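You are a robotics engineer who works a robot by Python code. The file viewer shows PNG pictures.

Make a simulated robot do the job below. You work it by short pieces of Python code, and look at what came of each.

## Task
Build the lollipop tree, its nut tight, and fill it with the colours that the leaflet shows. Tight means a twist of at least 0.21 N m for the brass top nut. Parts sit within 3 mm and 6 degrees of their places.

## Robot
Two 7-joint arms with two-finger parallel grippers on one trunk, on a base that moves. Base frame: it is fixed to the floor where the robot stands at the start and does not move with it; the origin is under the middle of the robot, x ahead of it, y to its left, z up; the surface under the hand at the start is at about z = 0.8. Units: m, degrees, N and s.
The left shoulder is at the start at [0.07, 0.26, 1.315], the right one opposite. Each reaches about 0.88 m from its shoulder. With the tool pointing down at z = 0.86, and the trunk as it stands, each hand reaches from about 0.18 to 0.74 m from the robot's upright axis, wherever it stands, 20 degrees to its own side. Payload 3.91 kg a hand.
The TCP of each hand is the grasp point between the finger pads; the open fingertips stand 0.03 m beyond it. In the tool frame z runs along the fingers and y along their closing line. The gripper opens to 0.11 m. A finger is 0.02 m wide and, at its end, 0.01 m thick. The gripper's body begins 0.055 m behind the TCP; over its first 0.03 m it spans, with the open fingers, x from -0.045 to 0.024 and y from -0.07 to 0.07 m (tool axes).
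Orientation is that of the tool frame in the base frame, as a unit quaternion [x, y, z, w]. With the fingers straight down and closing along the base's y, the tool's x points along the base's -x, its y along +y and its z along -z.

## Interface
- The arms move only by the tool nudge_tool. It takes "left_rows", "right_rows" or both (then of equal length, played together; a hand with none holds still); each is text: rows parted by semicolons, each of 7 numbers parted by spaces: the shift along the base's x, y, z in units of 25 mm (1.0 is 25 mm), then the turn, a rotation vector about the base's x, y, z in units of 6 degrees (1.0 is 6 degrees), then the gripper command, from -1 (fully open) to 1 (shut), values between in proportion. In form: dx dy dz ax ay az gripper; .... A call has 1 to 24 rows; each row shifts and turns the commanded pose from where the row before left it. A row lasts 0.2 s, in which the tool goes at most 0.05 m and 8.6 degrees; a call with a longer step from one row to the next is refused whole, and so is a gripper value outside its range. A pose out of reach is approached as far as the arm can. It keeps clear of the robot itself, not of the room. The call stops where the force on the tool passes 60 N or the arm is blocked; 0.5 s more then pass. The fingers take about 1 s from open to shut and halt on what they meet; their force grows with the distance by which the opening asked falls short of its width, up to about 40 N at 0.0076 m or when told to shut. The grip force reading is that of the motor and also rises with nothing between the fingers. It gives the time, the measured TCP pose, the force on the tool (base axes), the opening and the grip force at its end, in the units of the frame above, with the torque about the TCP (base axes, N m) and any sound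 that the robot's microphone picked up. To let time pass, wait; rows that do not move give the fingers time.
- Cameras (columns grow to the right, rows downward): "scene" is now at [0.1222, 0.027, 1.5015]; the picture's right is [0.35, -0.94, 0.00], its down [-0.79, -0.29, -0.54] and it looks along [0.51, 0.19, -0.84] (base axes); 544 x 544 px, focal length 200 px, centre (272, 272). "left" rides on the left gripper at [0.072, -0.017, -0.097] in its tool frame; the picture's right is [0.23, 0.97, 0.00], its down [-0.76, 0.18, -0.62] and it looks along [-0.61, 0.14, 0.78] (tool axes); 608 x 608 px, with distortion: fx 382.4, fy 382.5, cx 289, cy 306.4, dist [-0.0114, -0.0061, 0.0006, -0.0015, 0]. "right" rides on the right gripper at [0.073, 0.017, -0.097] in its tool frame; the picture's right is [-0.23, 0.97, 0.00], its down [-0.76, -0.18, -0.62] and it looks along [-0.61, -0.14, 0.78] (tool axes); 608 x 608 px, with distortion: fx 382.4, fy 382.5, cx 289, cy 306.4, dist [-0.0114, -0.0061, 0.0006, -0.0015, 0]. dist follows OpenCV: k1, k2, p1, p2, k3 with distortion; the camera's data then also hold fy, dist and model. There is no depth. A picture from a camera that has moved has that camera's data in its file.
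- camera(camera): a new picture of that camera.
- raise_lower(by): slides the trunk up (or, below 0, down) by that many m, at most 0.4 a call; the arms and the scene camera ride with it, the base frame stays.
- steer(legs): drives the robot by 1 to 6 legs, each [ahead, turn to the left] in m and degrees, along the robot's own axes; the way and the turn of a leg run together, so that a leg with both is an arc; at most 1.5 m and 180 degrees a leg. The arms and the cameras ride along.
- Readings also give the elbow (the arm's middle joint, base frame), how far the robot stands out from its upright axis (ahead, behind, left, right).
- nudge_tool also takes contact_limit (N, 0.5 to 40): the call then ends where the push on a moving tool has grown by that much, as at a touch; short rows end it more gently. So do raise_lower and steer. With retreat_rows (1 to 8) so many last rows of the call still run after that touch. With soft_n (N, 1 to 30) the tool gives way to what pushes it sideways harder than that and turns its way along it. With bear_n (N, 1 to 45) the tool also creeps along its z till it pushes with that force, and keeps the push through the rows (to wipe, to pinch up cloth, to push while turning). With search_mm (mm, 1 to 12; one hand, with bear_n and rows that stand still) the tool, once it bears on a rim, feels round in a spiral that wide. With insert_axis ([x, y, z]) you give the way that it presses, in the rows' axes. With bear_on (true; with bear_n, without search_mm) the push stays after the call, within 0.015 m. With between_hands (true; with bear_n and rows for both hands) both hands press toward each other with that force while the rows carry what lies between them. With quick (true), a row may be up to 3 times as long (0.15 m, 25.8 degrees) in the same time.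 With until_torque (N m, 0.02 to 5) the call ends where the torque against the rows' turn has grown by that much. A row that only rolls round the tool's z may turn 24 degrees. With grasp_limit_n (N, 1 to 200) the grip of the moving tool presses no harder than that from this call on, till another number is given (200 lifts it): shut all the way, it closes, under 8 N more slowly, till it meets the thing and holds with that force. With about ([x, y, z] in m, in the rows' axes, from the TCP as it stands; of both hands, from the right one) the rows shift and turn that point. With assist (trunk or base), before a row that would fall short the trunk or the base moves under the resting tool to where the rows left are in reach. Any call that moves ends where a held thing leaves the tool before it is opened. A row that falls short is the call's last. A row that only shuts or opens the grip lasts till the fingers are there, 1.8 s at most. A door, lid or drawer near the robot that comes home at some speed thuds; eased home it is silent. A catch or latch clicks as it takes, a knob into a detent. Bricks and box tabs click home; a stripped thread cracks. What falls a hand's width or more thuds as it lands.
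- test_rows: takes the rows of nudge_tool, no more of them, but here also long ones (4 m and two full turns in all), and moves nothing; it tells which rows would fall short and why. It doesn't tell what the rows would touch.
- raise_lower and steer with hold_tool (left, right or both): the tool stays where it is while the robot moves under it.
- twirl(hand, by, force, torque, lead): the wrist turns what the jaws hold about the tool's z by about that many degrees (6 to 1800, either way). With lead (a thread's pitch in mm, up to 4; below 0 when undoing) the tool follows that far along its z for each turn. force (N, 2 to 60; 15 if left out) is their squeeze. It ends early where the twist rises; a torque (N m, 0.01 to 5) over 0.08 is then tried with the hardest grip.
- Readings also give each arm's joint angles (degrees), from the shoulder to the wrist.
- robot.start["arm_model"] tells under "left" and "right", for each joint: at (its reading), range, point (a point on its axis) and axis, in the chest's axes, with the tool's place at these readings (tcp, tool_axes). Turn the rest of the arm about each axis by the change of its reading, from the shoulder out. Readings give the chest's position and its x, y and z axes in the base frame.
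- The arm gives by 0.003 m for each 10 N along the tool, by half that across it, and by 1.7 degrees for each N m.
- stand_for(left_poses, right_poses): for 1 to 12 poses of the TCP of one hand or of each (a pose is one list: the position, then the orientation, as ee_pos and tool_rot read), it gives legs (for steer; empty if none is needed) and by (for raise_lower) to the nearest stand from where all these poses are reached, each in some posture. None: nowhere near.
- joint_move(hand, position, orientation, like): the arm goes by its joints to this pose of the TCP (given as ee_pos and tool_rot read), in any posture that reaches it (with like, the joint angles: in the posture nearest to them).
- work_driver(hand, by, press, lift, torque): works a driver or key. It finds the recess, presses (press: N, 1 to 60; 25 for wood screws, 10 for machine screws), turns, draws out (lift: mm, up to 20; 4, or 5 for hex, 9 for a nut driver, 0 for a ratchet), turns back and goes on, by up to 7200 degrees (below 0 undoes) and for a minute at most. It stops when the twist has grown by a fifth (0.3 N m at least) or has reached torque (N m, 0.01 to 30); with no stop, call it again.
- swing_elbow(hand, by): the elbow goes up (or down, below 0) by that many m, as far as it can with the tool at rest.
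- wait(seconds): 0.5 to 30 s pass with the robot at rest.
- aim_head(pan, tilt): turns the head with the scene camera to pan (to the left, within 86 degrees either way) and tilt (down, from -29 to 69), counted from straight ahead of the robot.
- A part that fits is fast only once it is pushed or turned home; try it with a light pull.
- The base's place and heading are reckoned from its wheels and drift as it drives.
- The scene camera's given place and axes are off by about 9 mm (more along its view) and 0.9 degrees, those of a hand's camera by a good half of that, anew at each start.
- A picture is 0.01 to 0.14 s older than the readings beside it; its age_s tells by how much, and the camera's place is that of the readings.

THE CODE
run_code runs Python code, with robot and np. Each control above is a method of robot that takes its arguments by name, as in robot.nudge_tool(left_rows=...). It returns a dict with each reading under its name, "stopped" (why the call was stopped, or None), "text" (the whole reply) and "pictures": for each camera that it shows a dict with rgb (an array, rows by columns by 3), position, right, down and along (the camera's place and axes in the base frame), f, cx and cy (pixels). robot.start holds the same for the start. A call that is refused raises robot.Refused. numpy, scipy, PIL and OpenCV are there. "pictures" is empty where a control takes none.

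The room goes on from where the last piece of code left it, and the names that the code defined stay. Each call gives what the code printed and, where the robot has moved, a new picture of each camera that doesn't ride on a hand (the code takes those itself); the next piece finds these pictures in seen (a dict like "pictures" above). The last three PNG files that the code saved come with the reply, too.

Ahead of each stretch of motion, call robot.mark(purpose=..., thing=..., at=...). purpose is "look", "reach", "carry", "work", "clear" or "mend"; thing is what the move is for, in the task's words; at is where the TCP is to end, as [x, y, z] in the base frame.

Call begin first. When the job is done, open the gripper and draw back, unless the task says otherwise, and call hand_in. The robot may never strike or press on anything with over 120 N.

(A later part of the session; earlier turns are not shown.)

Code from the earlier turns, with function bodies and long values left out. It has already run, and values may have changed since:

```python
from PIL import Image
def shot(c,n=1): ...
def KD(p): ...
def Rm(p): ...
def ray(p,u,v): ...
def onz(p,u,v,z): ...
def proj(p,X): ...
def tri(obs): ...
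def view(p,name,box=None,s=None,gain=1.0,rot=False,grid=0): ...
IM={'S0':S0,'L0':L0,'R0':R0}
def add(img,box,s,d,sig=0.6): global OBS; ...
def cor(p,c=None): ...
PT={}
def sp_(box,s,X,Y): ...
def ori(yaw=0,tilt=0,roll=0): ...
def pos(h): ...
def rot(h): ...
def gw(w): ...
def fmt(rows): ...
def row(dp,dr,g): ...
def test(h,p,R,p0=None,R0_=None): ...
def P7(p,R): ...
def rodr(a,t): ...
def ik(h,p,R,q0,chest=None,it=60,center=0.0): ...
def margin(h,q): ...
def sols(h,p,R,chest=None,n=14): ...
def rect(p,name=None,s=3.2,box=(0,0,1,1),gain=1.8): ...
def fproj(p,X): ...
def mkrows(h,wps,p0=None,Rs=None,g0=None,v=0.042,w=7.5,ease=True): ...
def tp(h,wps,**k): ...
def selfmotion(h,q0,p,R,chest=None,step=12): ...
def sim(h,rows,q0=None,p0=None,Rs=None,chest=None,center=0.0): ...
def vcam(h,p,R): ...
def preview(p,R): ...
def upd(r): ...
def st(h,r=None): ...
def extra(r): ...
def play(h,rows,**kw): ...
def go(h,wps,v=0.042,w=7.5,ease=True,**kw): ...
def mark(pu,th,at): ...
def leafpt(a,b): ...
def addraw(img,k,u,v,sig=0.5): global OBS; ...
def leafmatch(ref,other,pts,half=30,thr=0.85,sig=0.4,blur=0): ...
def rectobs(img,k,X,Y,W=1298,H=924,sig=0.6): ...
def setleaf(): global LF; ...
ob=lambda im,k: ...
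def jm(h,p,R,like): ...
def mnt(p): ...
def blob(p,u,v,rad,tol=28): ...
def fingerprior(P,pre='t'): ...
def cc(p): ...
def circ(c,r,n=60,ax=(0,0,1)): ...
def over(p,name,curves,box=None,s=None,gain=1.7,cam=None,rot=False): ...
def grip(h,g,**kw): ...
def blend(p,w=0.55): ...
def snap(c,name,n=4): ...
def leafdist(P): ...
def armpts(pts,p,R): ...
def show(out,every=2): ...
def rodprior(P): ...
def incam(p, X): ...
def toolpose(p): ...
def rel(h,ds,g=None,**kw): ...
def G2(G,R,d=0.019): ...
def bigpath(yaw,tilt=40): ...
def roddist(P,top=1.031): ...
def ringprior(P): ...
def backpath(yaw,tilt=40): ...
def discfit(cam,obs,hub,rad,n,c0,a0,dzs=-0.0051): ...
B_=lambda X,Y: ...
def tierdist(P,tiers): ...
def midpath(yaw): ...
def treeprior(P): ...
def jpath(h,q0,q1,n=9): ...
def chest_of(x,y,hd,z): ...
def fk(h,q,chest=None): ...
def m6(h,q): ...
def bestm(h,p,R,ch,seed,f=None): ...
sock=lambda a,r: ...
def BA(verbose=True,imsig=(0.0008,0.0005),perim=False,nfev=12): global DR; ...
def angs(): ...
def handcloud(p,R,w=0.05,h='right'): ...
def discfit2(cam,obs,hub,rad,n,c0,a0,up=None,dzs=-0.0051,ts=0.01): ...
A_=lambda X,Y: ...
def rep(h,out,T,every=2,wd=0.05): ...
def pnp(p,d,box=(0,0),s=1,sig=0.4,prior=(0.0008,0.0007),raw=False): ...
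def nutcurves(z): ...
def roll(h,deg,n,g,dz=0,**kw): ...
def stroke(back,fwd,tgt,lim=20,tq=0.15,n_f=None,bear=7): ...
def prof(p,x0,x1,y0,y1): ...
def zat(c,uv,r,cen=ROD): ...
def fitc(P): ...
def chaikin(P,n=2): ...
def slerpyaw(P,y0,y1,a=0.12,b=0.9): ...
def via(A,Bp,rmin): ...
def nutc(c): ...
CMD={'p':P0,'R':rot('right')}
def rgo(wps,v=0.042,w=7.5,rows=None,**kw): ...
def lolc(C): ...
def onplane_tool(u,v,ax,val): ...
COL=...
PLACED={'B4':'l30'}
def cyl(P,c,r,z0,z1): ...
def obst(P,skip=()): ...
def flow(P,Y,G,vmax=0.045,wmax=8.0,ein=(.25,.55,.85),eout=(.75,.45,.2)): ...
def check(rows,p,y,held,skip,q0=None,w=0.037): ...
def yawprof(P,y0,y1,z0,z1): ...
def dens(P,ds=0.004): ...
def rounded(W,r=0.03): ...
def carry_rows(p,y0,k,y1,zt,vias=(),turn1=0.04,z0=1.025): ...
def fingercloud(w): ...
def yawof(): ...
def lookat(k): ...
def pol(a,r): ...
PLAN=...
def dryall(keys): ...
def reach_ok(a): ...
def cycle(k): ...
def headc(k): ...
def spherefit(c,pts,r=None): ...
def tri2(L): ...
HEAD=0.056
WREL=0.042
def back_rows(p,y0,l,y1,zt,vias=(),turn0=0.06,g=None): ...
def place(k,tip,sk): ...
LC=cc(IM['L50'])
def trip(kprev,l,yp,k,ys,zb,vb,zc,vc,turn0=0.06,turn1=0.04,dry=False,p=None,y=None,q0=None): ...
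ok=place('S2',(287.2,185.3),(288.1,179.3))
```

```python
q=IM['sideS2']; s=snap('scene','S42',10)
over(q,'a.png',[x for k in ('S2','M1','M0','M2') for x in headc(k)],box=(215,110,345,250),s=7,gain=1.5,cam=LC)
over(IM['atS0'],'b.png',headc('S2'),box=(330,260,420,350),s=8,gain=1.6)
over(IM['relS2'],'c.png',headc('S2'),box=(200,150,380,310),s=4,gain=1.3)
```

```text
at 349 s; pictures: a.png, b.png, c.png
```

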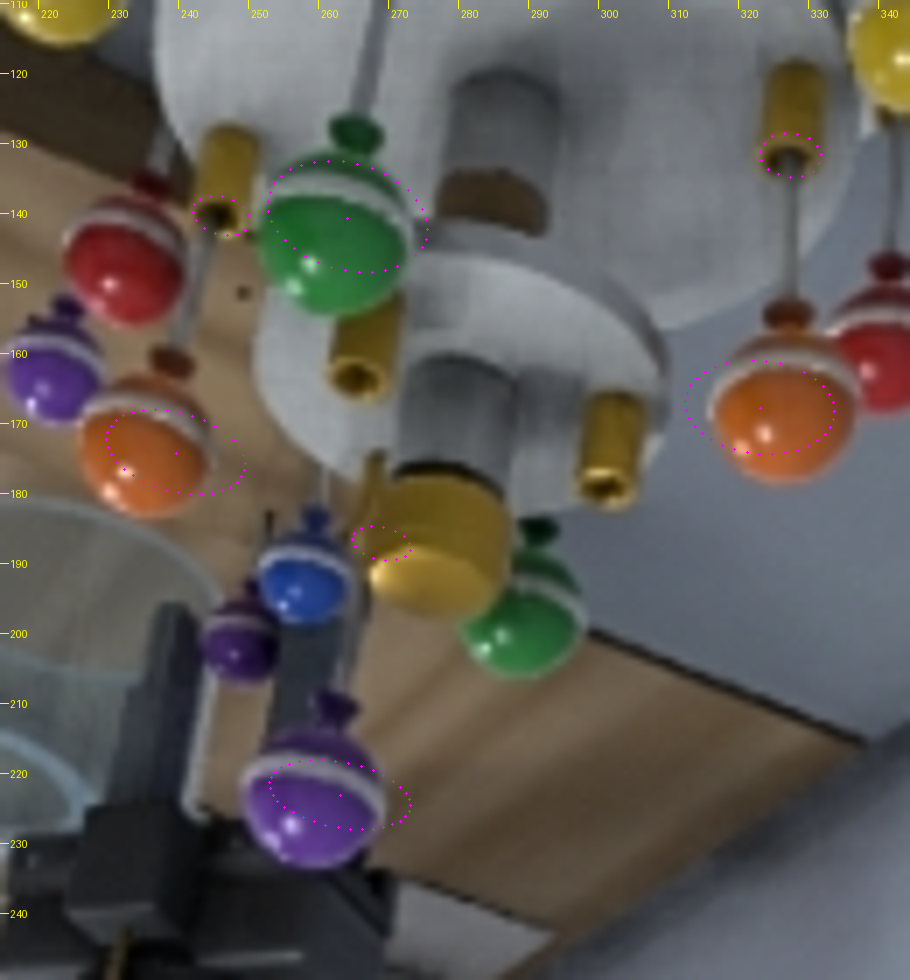

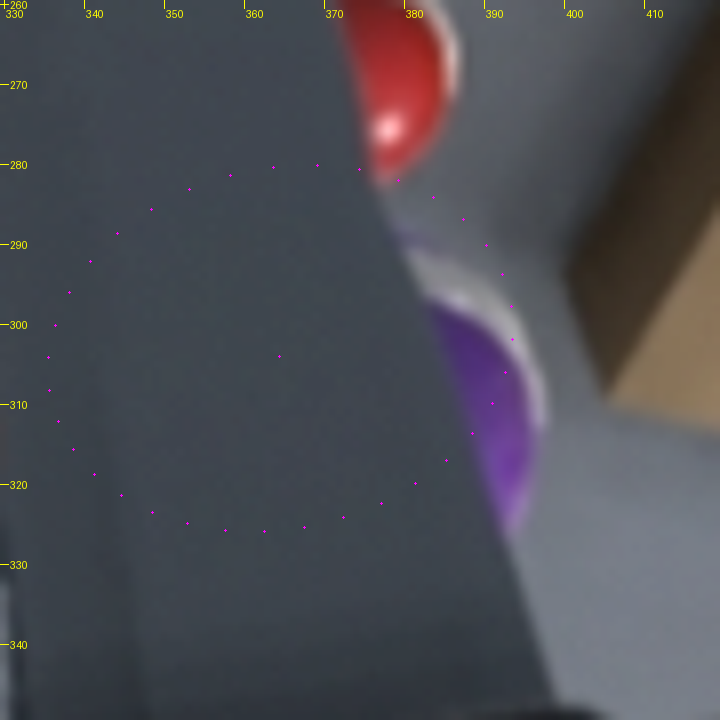

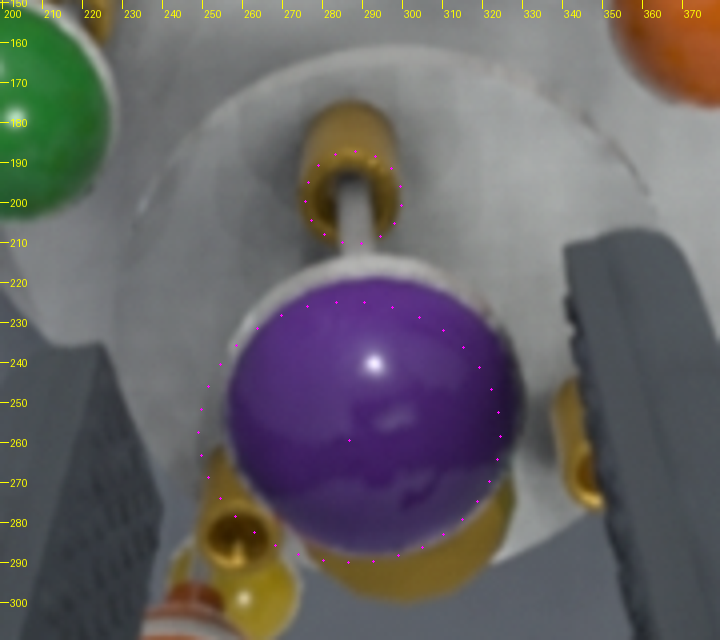

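```python
ok=place('S0',(285.3,182.8),(291.3,183.8)); print(ok)
PLAN['S1']=('S0','l20',285,'S1',339,1.165,[pol(-30,.08)],1.145,[np.array([0.52,-0.005,1.12]),pol(195,.07)])
if ok:
    dryall(['S1']); cycle('S1')
```

```text
tip [ 0.0003 -0.0012  0.092 ] sock [-0.0026  0.0014  0.099 ] corr [-0.0007 -0.0038  0.    ]
right t 350.9 p [0.5858 0.122  1.0866] z [-0.003  0.001 -1.   ] y [ 0.624 -0.781 -0.003] F [-0.3, -0.5, 0.3] T [0.02, -0.03, 0.0] w 0.0249 ff 23.6 q [97.2, -0.2, -116.0, 92.5, -63.6, 6.1, -21.1] elb [0.603, -0.0931, 1.4546] STOP: stopped in row 7 (right hand): the force on the tool changed by as much as was asked; the commanded pose now lies on the row's line, as far along as the tool got
  >> right joints allow a turn about the tool's z of: [200.0, -160.0] | stopped in row 7 (right hand): the force on the tool changed by as much as was asked; the commanded pose now lies on the row's line, as far along as the tool got
height over seat mm -0.4 Fz 0.3
True
== S1 l20
15 rows err 0.0001 q [  79.   26. -134.  103.  -44.  -20. -107.] j2min 0 hS0:2 hS0:4 hS0:23 hS0:46 hS2:50 hS2:45 hS2:50 hS2:77 hS2:102 hS2:87 hS2:63 hS2:54 hM2:50 hM2:43 hB4:40
13 rows err 0.0002 q [ 105.   -3. -120.  105.  -57.    7. -128.] j2min -3 hM2:42 hM2:46 hS2:56 hS2:59 hS2:72 hB4:74 hM2:66 hM2:40 hM2:32 hM2:37 nut:21 nut:16 nut:16
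every row is in reach
right t 351.7 p [0.5872 0.1218 1.0868] z [-0.003  0.001 -1.   ] y [ 0.624 -0.781 -0.003] F [-0.4, 0.2, -1.0] T [0.03, -0.01, -0.03] w 0.0418 ff 0.1 q [97.2, -0.1, -116.0, 92.5, -63.6, 6.1, -21.2] elb [0.603, -0.0931, 1.4546] STOP: None
  >> right joints allow a turn about the tool's z of: [200.0, -160.0]
right t 355.2 p [ 0.5633 -0.1064  0.8994] z [ 0.001  0.004 -1.   ] y [0.965 0.261 0.002] F [0.0, 0.0, 0.4] T [0.0, -0.06, 0.0] w 0.0367 ff 0.1 q [75.3, 29.0, -126.1, 103.1, -49.5, -21.6, -109.5] elb [0.6064, -0.2917, 1.3117] STOP: None
  >> right joints allow a turn about the tool's z of: [290.0, -70.0]
right t 356.5 p [ 0.5633 -0.1063  0.8994] z [ 0.002  0.003 -1.   ] y [0.965 0.261 0.003] F [0.2, 1.2, 0.9] T [0.03, -0.05, 0.01] w 0.0255 ff 23.8 q [75.3, 29.0, -126.0, 103.2, -49.5, -21.8, -109.5] elb [0.6025, -0.2896, 1.3105] STOP: None
  >> right joints allow a turn about the tool's z of: [290.0, -70.0]
right t 359.7 p [0.5351 0.1176 1.1116] z [-0.005 -0.003 -1.   ] y [ 0.358  0.934 -0.005] F [0.1, 1.3, -0.3] T [-0.06, -0.02, 0.03] w 0.0255 ff 23.5 q [100.7, -1.0, -114.1, 104.1, -64.0, 4.9, -130.0] elb [0.599, -0.0878, 1.479] STOP: None
  >> right joints allow a turn about the tool's z of: [300.0, -50.0]
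box (257, 151, 317, 231) pred socket 287.8 181.2 in tool [-0.001  -0.0002  0.0994]
at 360 s; pictures: scene, c.png, a.png, b.png
```

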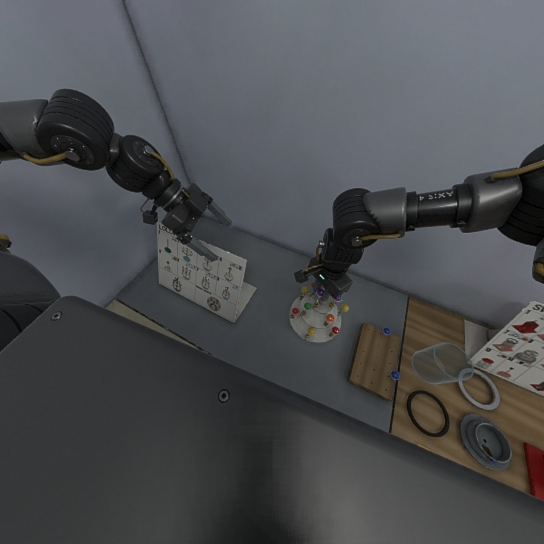

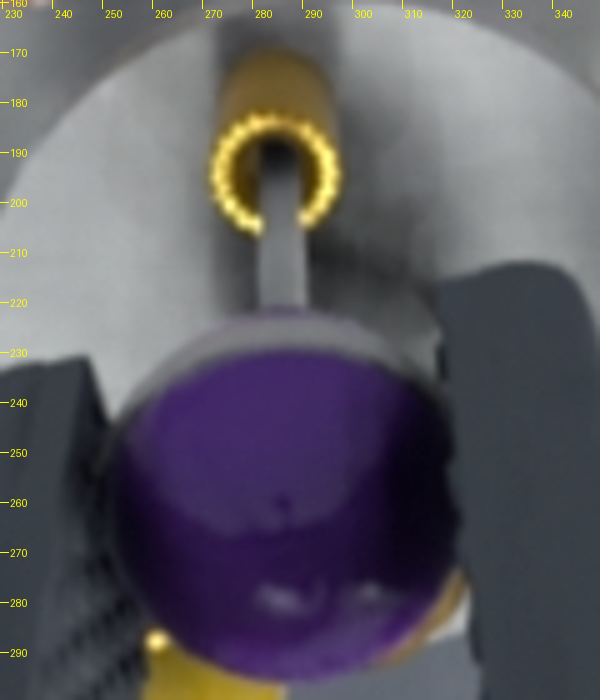

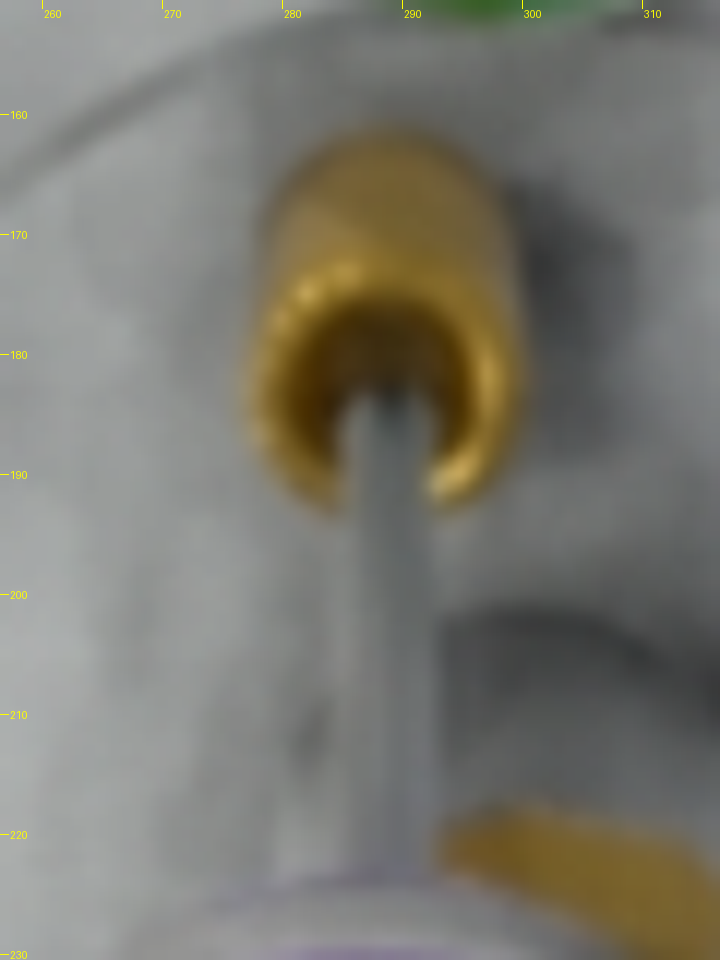

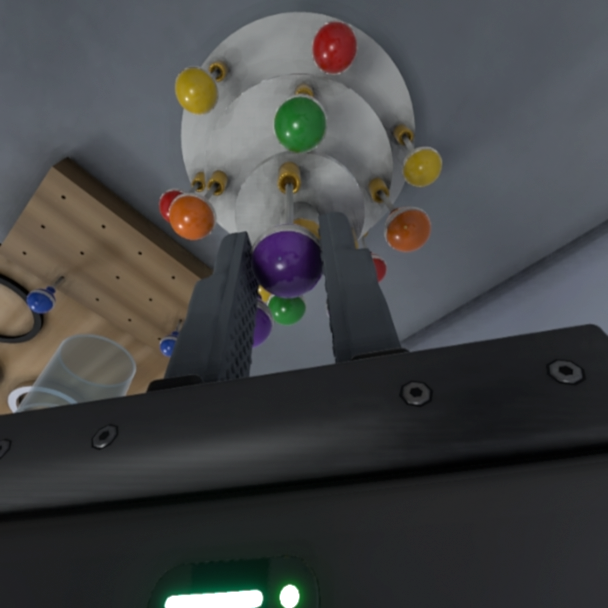

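```python
q=snap('left','L51',8)
over(q,'a.png',[x for k in ('S2','S0') for x in headc(k)],box=(215,140,345,270),s=7,gain=1.5,cam=LC)
over(IM['sideS0'],'b.png',[x for k in ('S2','S0') for x in headc(k)],box=(215,140,345,270),s=7,gain=1.5,cam=LC)
over(IM['relS0'],'c.png',headc('S0'),box=(200,150,380,310),s=4,gain=1.3)
```

```text
at 360 s; pictures: a.png, b.png, c.png
```

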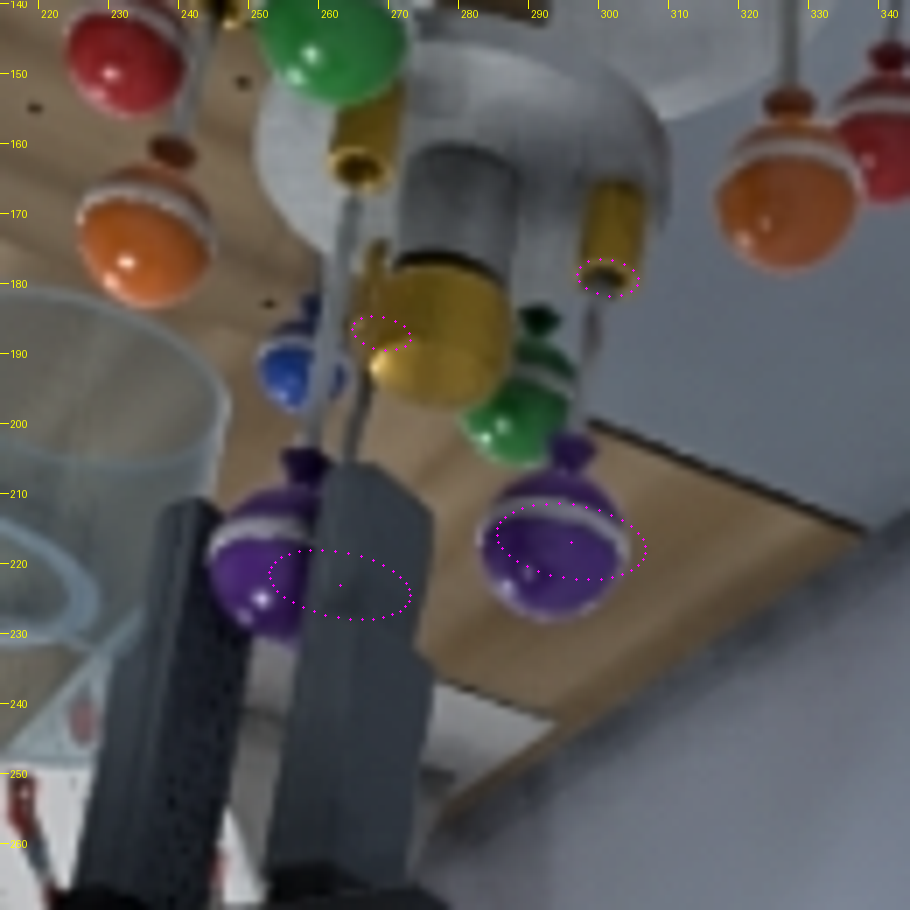

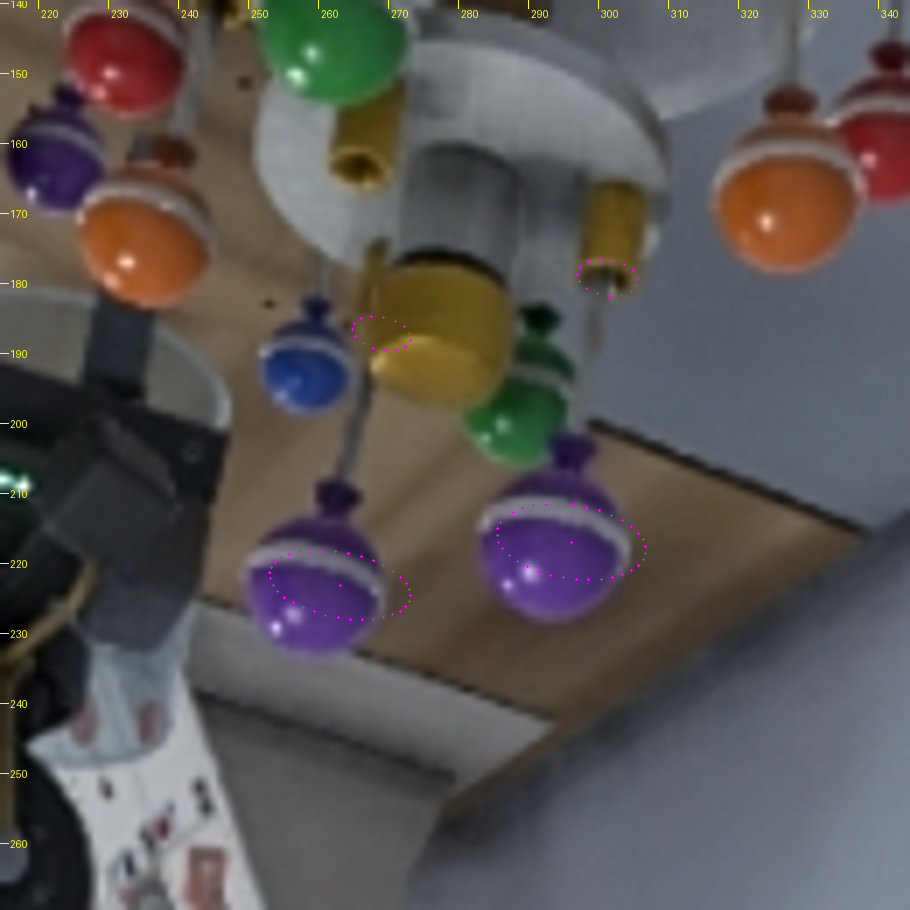

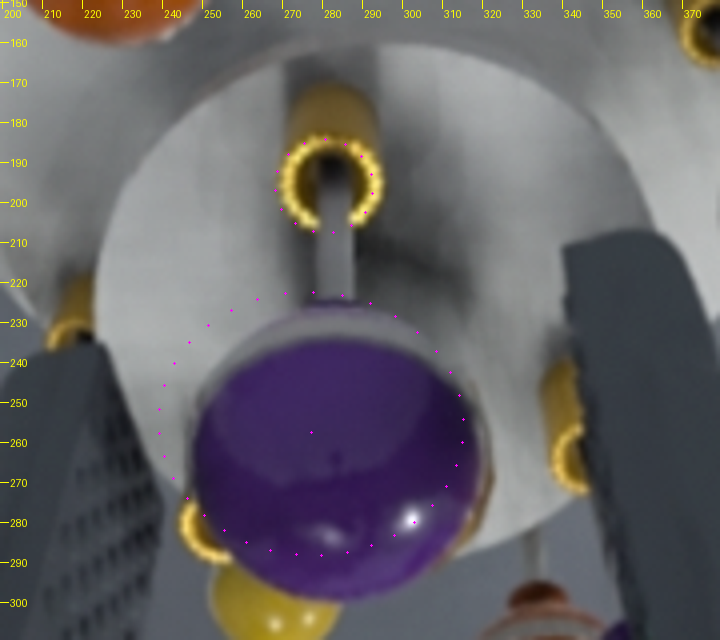

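```python
ok=place('S1',(288.8,182.6),(288.4,182.8)); print(ok)
```

```text
tip [0.     0.0006 0.092 ] sock [-0.0019 -0.0001  0.0994] corr [ 0.0016 -0.0013  0.    ]
right t 361.4 p [0.537  0.1176 1.0867] z [-0.006 -0.001 -1.   ] y [ 0.358  0.934 -0.003] F [-0.1, 0.9, 1.4] T [0.04, 0.09, 0.02] w 0.0255 ff 23.7 q [97.9, -1.3, -115.9, 102.2, -62.8, 2.7, -131.7] elb [0.6019, -0.0848, 1.4599] STOP: None
  >> right joints allow a turn about the tool's z of: [310.0, -50.0]
height over seat mm -0.2 Fz 1.4
True
at 361 s; pictures: scene, c.png
```

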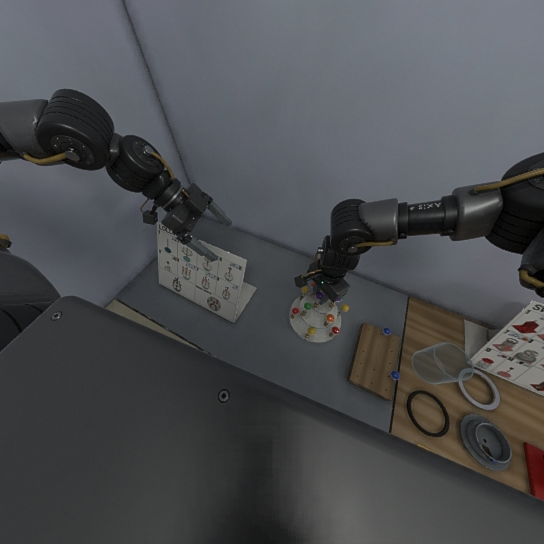

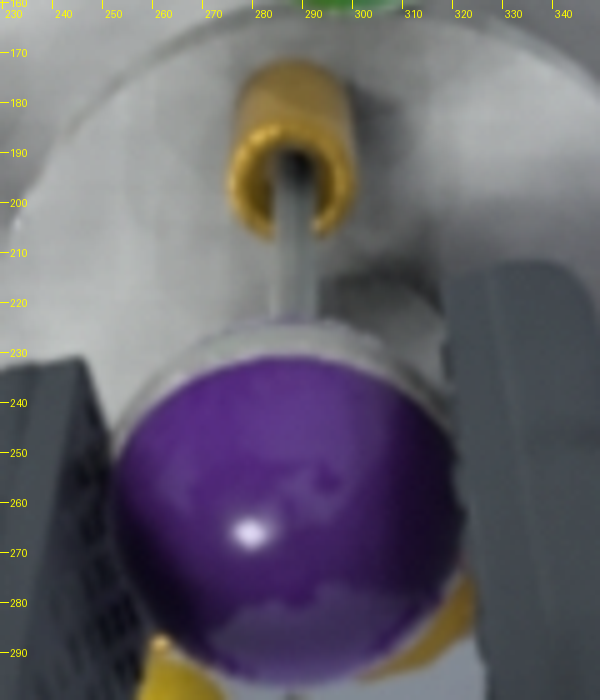

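```python
p=CMD['p'].copy()
def endrows(E,y1):
    P=rounded([p,[*p[:2],1.16],E],[0.025]); G=np.interp(np.arange(len(P)),[0,len(P)*0.35,len(P)-1],[gw(WREL),gw(WREL),-1])
    return flow(P,yawprof(P,339,y1,0.06,0.0),G)
for E,y1 in(((0.50,-0.02,1.19),365),((0.54,-0.04,1.19),365),((0.58,-0.06,1.18),365),((0.50,0.04,1.20),365)):
    rows=endrows(E,y1); print(E,len(rows),robot.test_rows(right_rows=fmt(rows))['text'])
    c=vcam('right',E,ori(y1)); print({k:fproj(c,(PT[k]+[0,0,HEAD])[None])[0].round(0).tolist() for k in('B0','B1','B3','B4','S0','S1')})
```

```text
(0.5, -0.02, 1.19) 8 every row is in reach
{'B0': [441.0, 251.0], 'B1': [521.0, 191.0], 'B3': [425.0, 61.0], 'B4': [341.0, 148.0], 'S0': [516.0, 265.0], 'S1': [521.0, 195.0]}
(0.54, -0.04, 1.19) 8 every row is in reach
{'B0': [466.0, 214.0], 'B1': [554.0, 146.0], 'B3': [457.0, -7.0], 'B4': [363.0, 95.0], 'S0': [563.0, 207.0], 'S1': [575.0, 120.0]}
(0.58, -0.06, 1.18) 9 every row is in reach
{'B0': [499.0, 175.0], 'B1': [600.0, 95.0], 'B3': [500.0, -88.0], 'B4': [391.0, 33.0], 'S0': [632.0, 141.0], 'S1': [656.0, 29.0]}
(0.5, 0.04, 1.2) 8 every row is in reach
{'B0': [382.0, 253.0], 'B1': [454.0, 195.0], 'B3': [347.0, 71.0], 'B4': [275.0, 154.0], 'S0': [423.0, 267.0], 'S1': [416.0, 200.0]}
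at 361 s; pictures: scene
```

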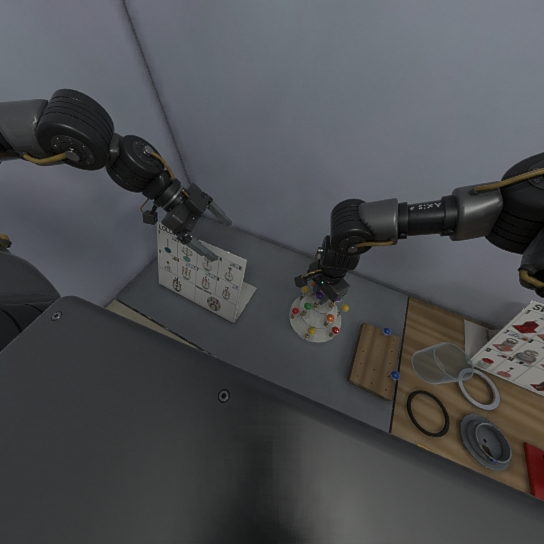

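```python
E=(0.51,-0.025,1.19)
rows=endrows(E,360)
for r_ in rows: r_[6]=max(r_[6],gw(0.06))
mark('clear','purple lollipop',E)
grip('right',gw(WREL))
rgo(None,rows=rows)
pr=snap('right','Rend',8); pl=snap('left','Lend',10); ps=snap('scene','Send',12)
over(pr,'a.png',[x for k in PLACED for x in headc(k)[1:]],box=(300,0,608,320),s=4,gain=1.4,rot=False)
over(pl,'b.png',[x for k in PLACED for x in headc(k)[1:]],box=(190,0,390,250),s=5,gain=1.4,cam=LC)
view(ps,'c.png',box=(270,260,420,410),s=8,gain=1.5)
```

```text
right t 361.9 p [0.5381 0.1162 1.0838] z [-0.007 -0.003 -1.   ] y [ 0.356  0.934 -0.005] F [-0.2, -0.1, -0.3] T [0.0, 0.0, -0.05] w 0.0415 ff 0.1 q [97.8, -1.3, -116.0, 102.1, -62.8, 2.6, -131.8] elb [0.5994, -0.0874, 1.4562] STOP: None
  >> right joints allow a turn about the tool's z of: [310.0, -50.0]
right t 363.9 p [ 0.5102 -0.0256  1.191 ] z [-0.002  0.006 -1.   ] y [0.002 1.    0.006] F [0.2, 0.0, 0.0] T [0.02, 0.03, 0.01] w 0.0595 ff 0.0 q [112.2, 19.4, -111.0, 134.8, -65.9, 5.7, -141.9] elb [0.6046, -0.2238, 1.5504] STOP: None
  >> right joints allow a turn about the tool's z of: [310.0, -30.0]
at 364 s; pictures: scene, a.png, b.png, c.png
```

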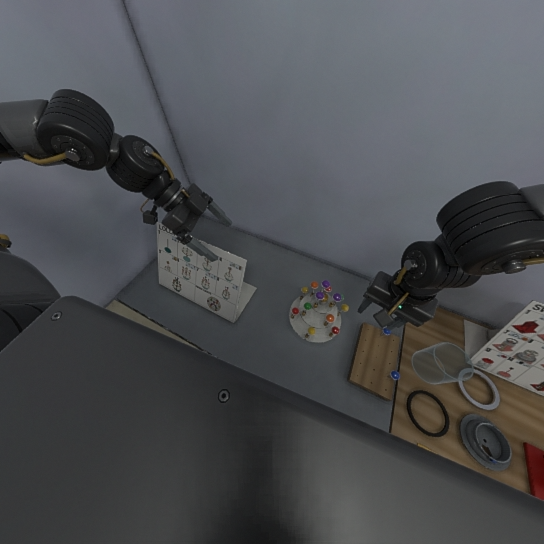

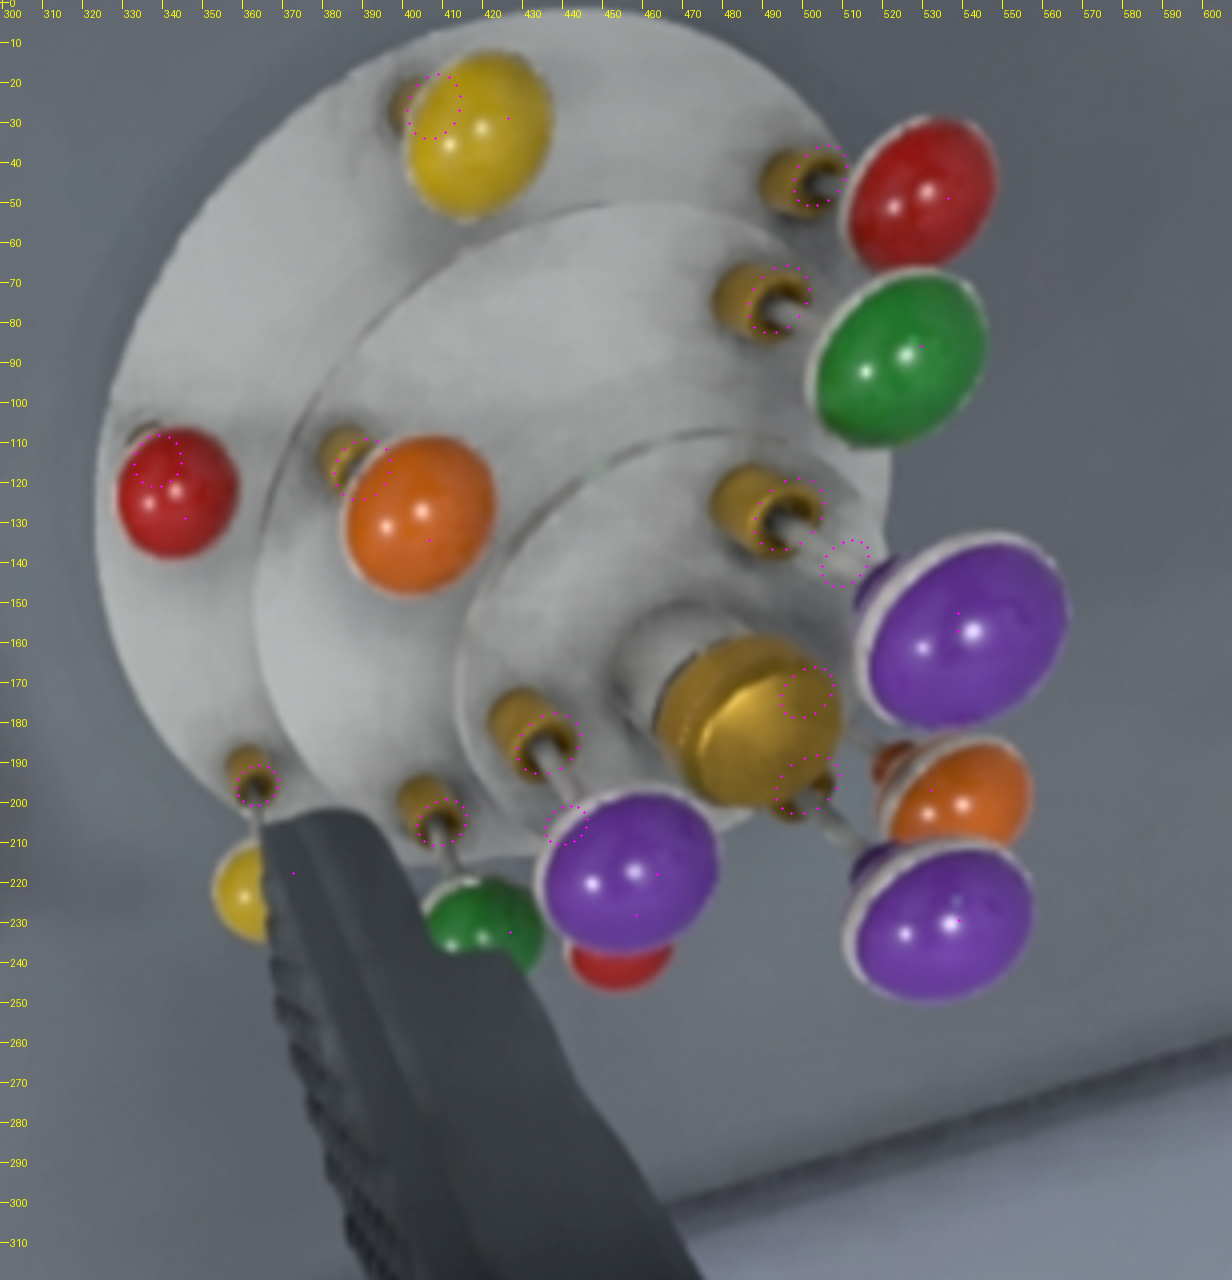

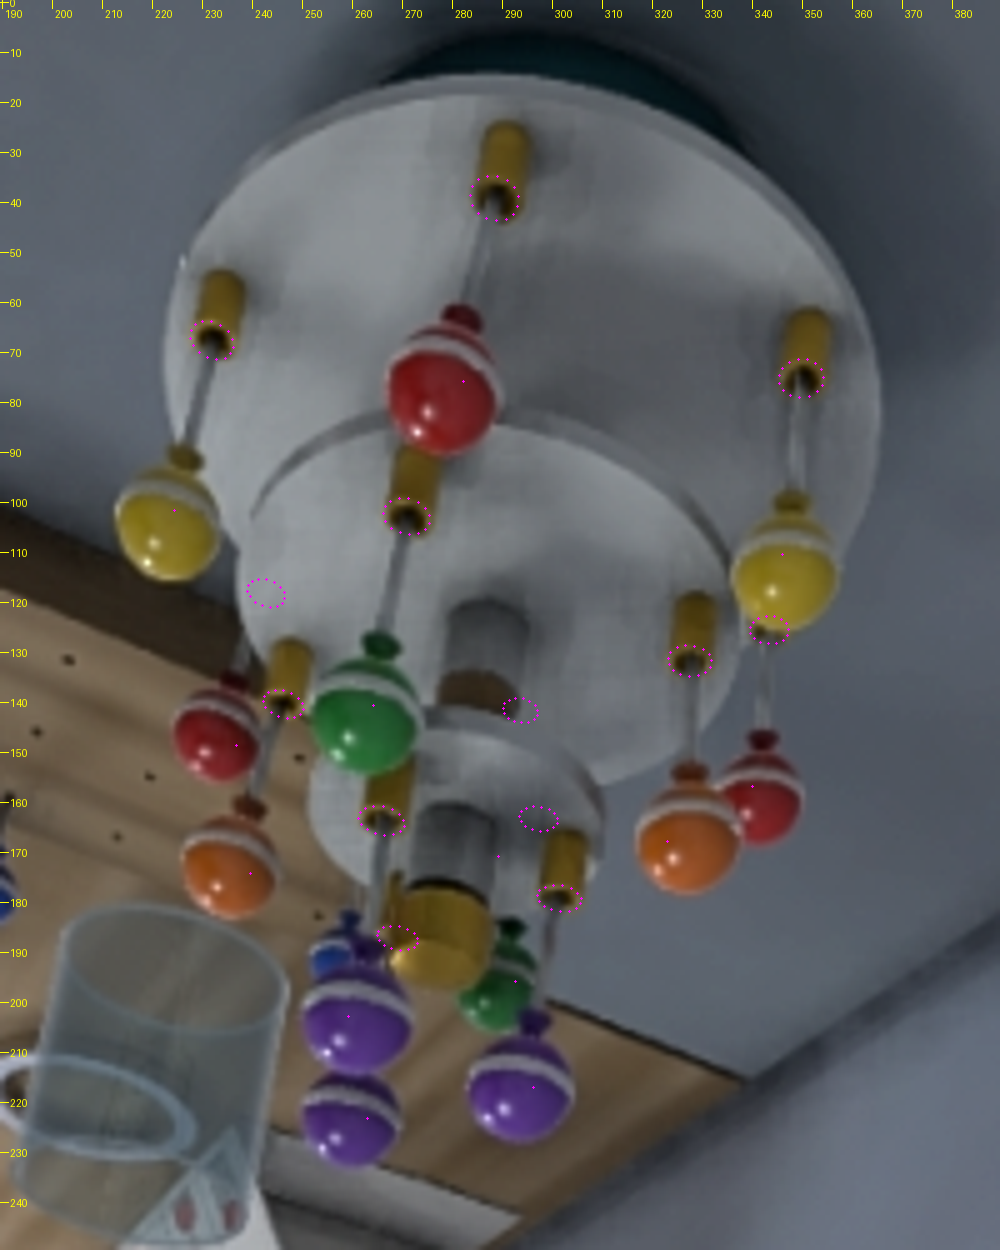

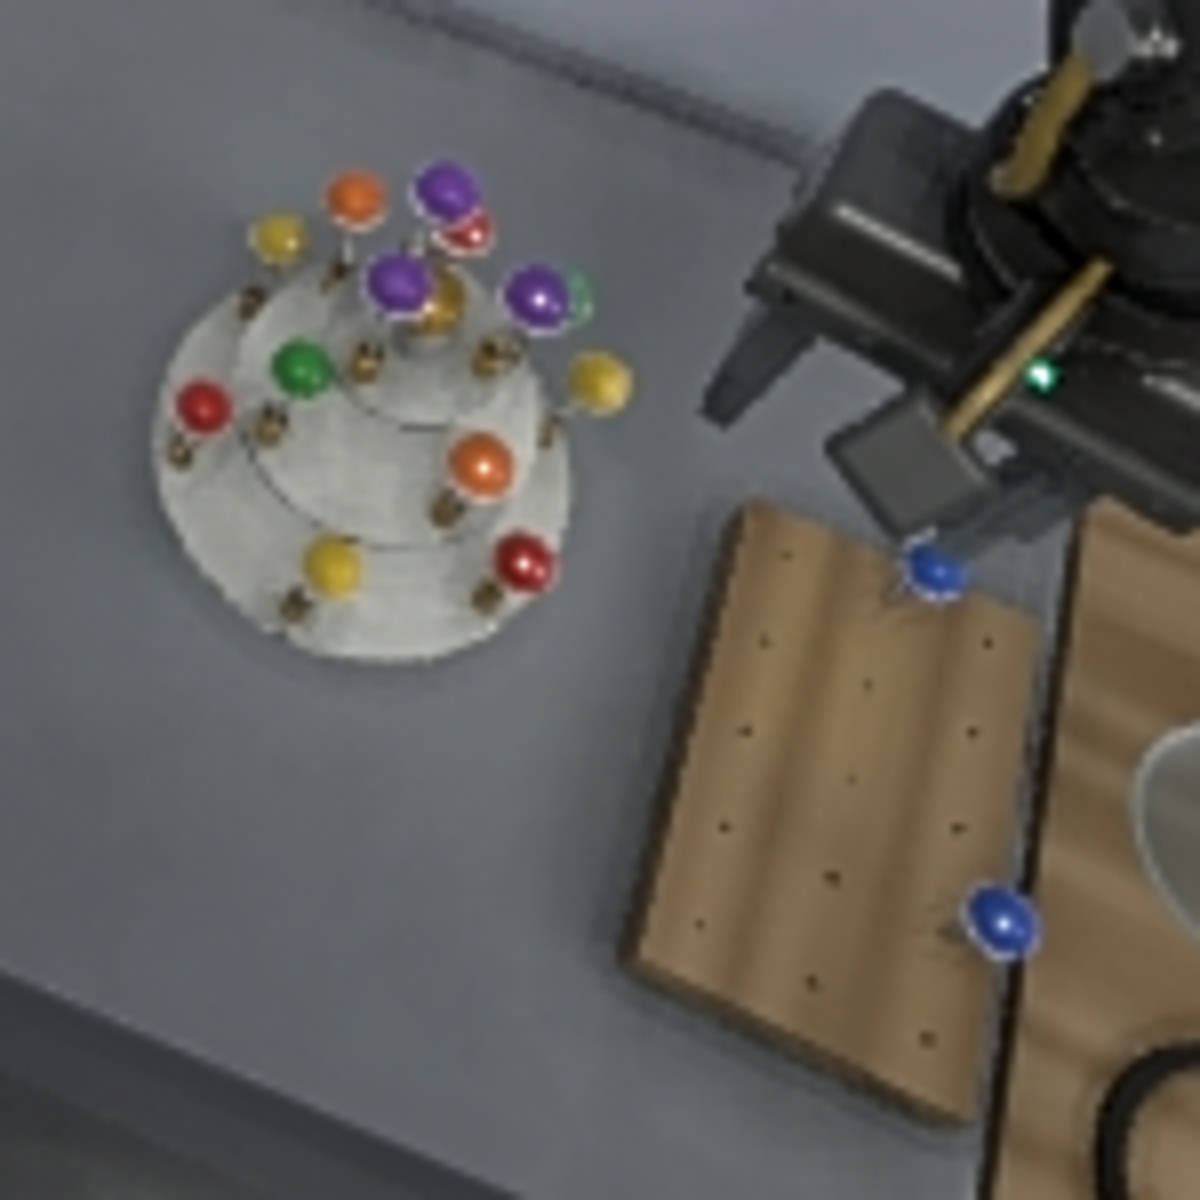

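```python
pnp(pr,{'B2':(818,184),'M1':(778,303),'S1':(785,518),'S2':(548,743),'M3':(437,822),'B5':(255,787)},box=(300,0),s=4); cr=cc(pr)
RH={'B3':(478,135),'B2':(919,194),'B4':(177,492),'M1':(897,357),'M2':(419,515),'S1':(962,631),'S2':(627,874),'S0':(939,918),'M0':(954,810),'M3':(483,938),'B5':(266,890)}
LH={'B3':(167,522),'B2':(444,390),'B4':(218,733),'M1':(365,714),'M2':(230,867),'S1':(357,1016),'S2':(351,1116),'S0':(521,1089),'M0':(688,842),'M3':(497,984),'B1':(785,573),'B0':(758,797)}
SH={'B1':(280,239),'B5':(601,383),'B0':(465,229)}
cs=cc(ps)
for k in sorted(PLACED):
    L=[]
    if k in RH: L.append((cr['position'],ray(cr,*sp_((300,0),4,*RH[k]))))
    if k in LH: L.append((LC['position'],ray(LC,*sp_((190,0),5,*LH[k]))))
    if k in SH: L.append((cs['position'],ray(cs,*sp_((270,260),8,*SH[k]))))
    X,res=tri2(L); d=X-PT[k]; print(k,COL[PLACED[k]],(d*1e3).round(1),'lean %.1f'%np.degrees(np.arctan(np.hypot(*d[:2])/(d[2]+0.011))),res)
best=[]
for k,p in IM.items():
    if k in('TL','TR') or 'name' not in p: continue
    try:
        c=cc(p); d=PT['fdc']-c['position']; uv=fproj(c,PT['fdc'][None])[0]
        if d@c['along']>0.05 and 40<uv[0]<570 and 40<uv[1]<340 and p['name']!='scene': best.append((round(float(np.linalg.norm(d)),3),k,uv.round(0).tolist()))
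    except Exception as e: pass
best.sort(); print(best[:5]); _,k,(u,v)=best[0]; u,v=int(u),int(v)
view(IM[k],'a.png',box=(max(0,u-90),max(0,v-90),u+90,v+90),s=6,gain=1.6,rot=True)
view(ps,'b.png',s=2,gain=1.3)
```

```text
pnp shift [-0.3  0.1  0.7] res {'B2': [-0.1, -1.3], 'S2': [-0.5, 0.7], 'M3': [0.8, 0.5]} n 6
B0 red [ 6.1 -3.1 55.5] lean 5.9 [np.float64(0.9), np.float64(0.9)]
B1 yellow [ 4.6 -3.2 57.2] lean 4.7 [np.float64(0.5), np.float64(0.5)]
B2 red [-2.1 -5.2 55.8] lean 4.8 [np.float64(0.2), np.float64(0.2)]
B3 yellow [ 0.8 -5.3 55.7] lean 4.6 [np.float64(0.3), np.float64(0.3)]
B4 red [-5.9 -0.8 54.8] lean 5.2 [np.float64(0.2), np.float64(0.2)]
B5 yellow [ 3.8 -6.6 54. ] lean 6.7 [np.float64(0.1), np.float64(0.1)]
M0 orange [ 3.6  4.7 57.2] lean 5.0 [np.float64(0.9), np.float64(0.9)]
M1 green [ 0.1 -3.6 56.4] lean 3.0 [np.float64(0.2), np.float64(0.2)]
M2 orange [-5.5 -1.4 56.3] lean 4.8 [np.float64(0.3), np.float64(0.3)]
M3 green [-1.6 -5.6 56.5] lean 4.9 [np.float64(1.2), np.float64(1.2)]
S0 purple [-1.5 -2.9 56.2] lean 2.8 [np.float64(0.2), np.float64(0.2)]
S1 purple [ 2.1  1.4 55.9] lean 2.1 [np.float64(0.5), np.float64(0.5)]
S2 purple [-2.  -4.4 55.4] lean 4.2 [np.float64(0.9), np.float64(0.9)]
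[(0.248, 'L29', [513.0, 155.0]), (0.275, 'L2', [372.0, 272.0]), (0.317, 'R4', [523.0, 288.0]), (0.329, 'L1', [240.0, 86.0]), (0.445, 'atB3', [439.0, 213.0])]
at 364 s; pictures: a.png, b.png
```

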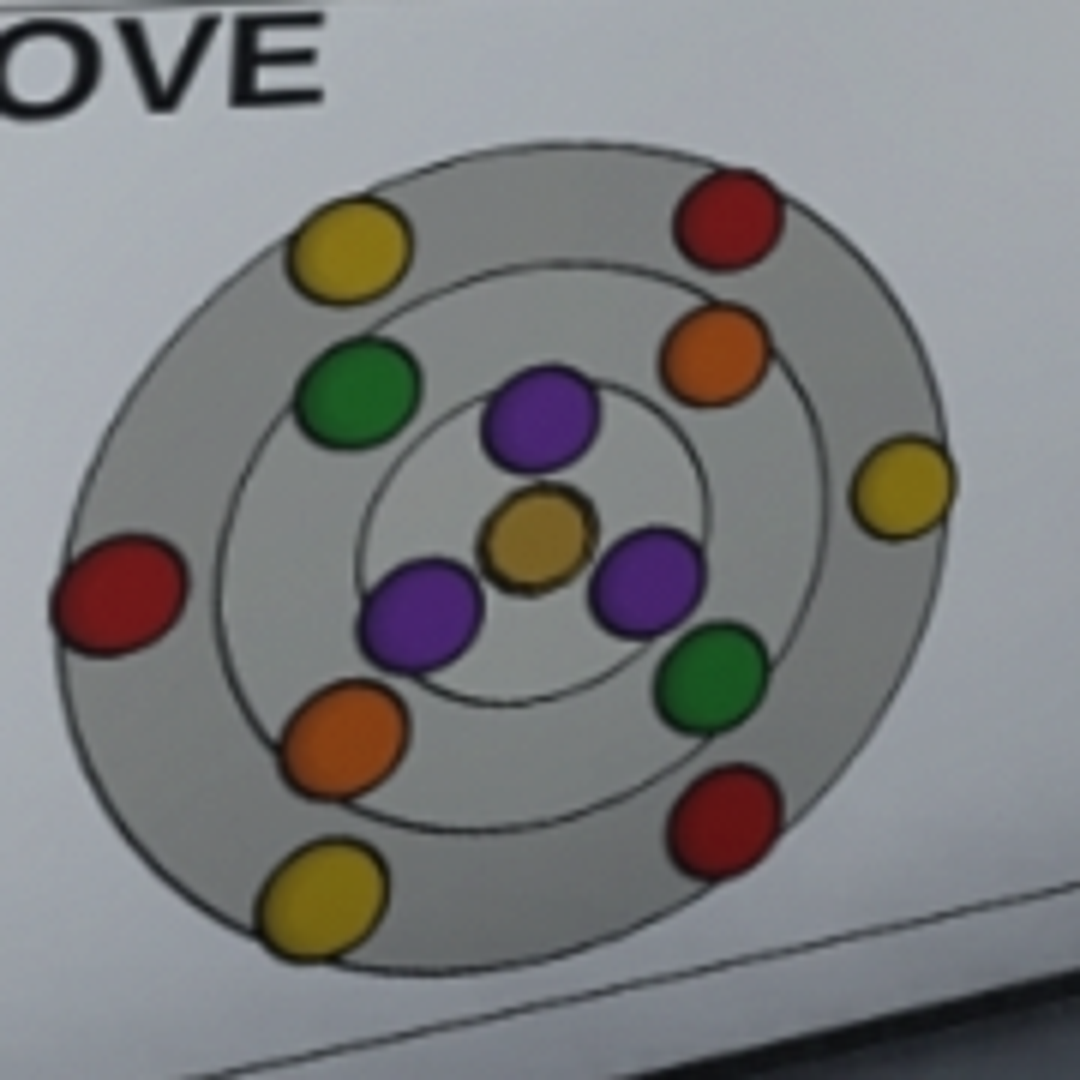

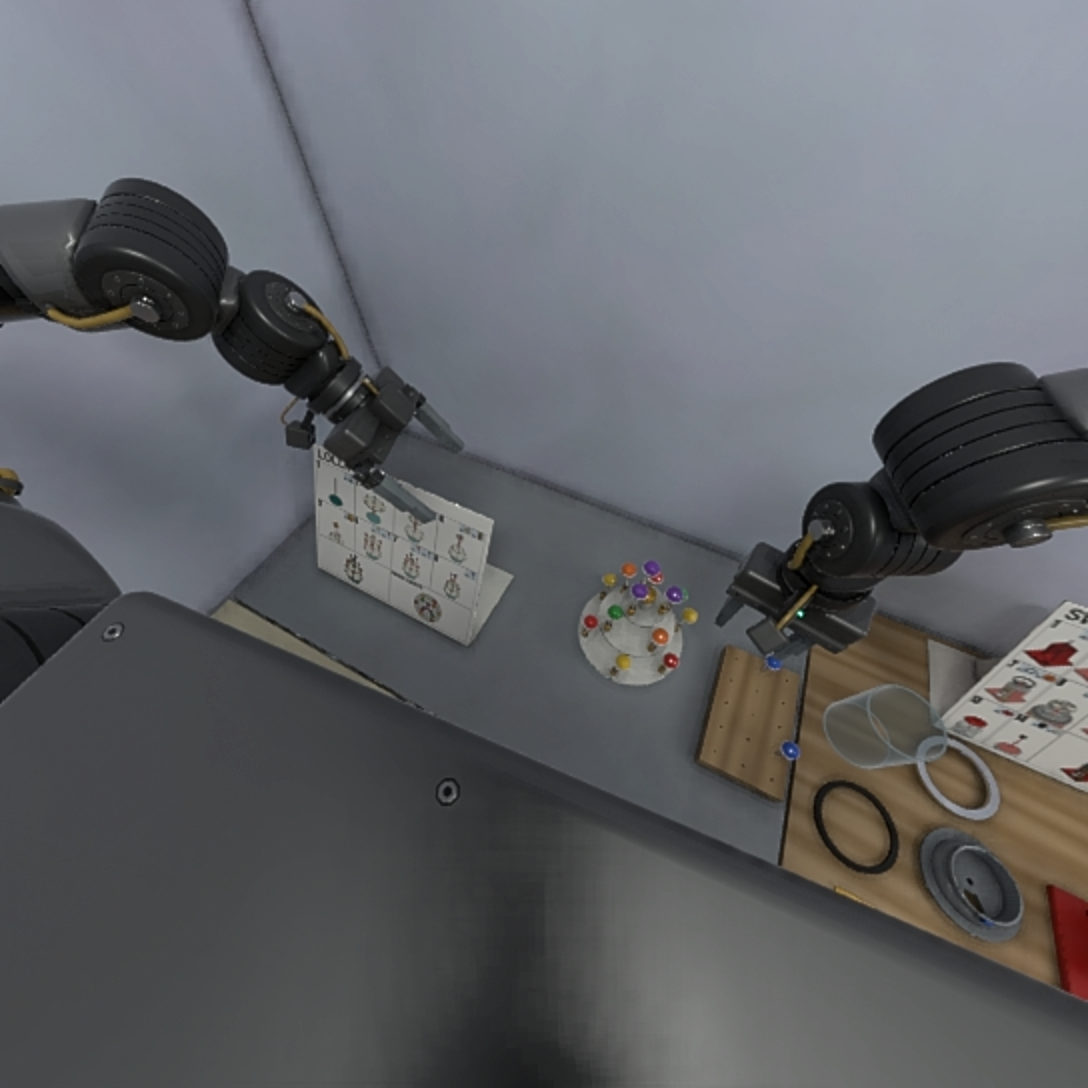

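```python
def crop(nm,k,s=6,h=45):
    p=IM[nm]; c=cc(p); u,v=fproj(c,(PT[k]+[0,0,0.035])[None])[0]; u,v=int(u),int(v); box=(u-h,v-h,u+h,v+h); print(nm,k,box)
    view(p,'t.png',box=box,s=s,gain=1.5,grid=10); return np.array(Image.open('t.png'))
A=[crop('atM2','B5'),crop('atS2','B5'),crop('atS0','B5'),crop('atM0','B5')]
Image.fromarray(np.vstack([np.hstack(A[:2]),np.hstack(A[2:])])).save('a.png')
A=[crop('atM3','B0'),crop('R20','B0'),crop('atM0','B0'),crop('atS2','B0')]
Image.fromarray(np.vstack([np.hstack(A[:2]),np.hstack(A[2:])])).save('b.png')
import os; os.remove('t.png')
```

```text
atM2 B5 (129, 197, 219, 287)
atS2 B5 (162, 32, 252, 122)
atS0 B5 (372, 102, 462, 192)
atM0 B5 (392, 205, 482, 295)
atM3 B0 (142, 133, 232, 223)
R20 B0 (369, 151, 459, 241)
atM0 B0 (350, 83, 440, 173)
atS2 B0 (144, 155, 234, 245)
at 364 s; pictures: a.png, b.png
```

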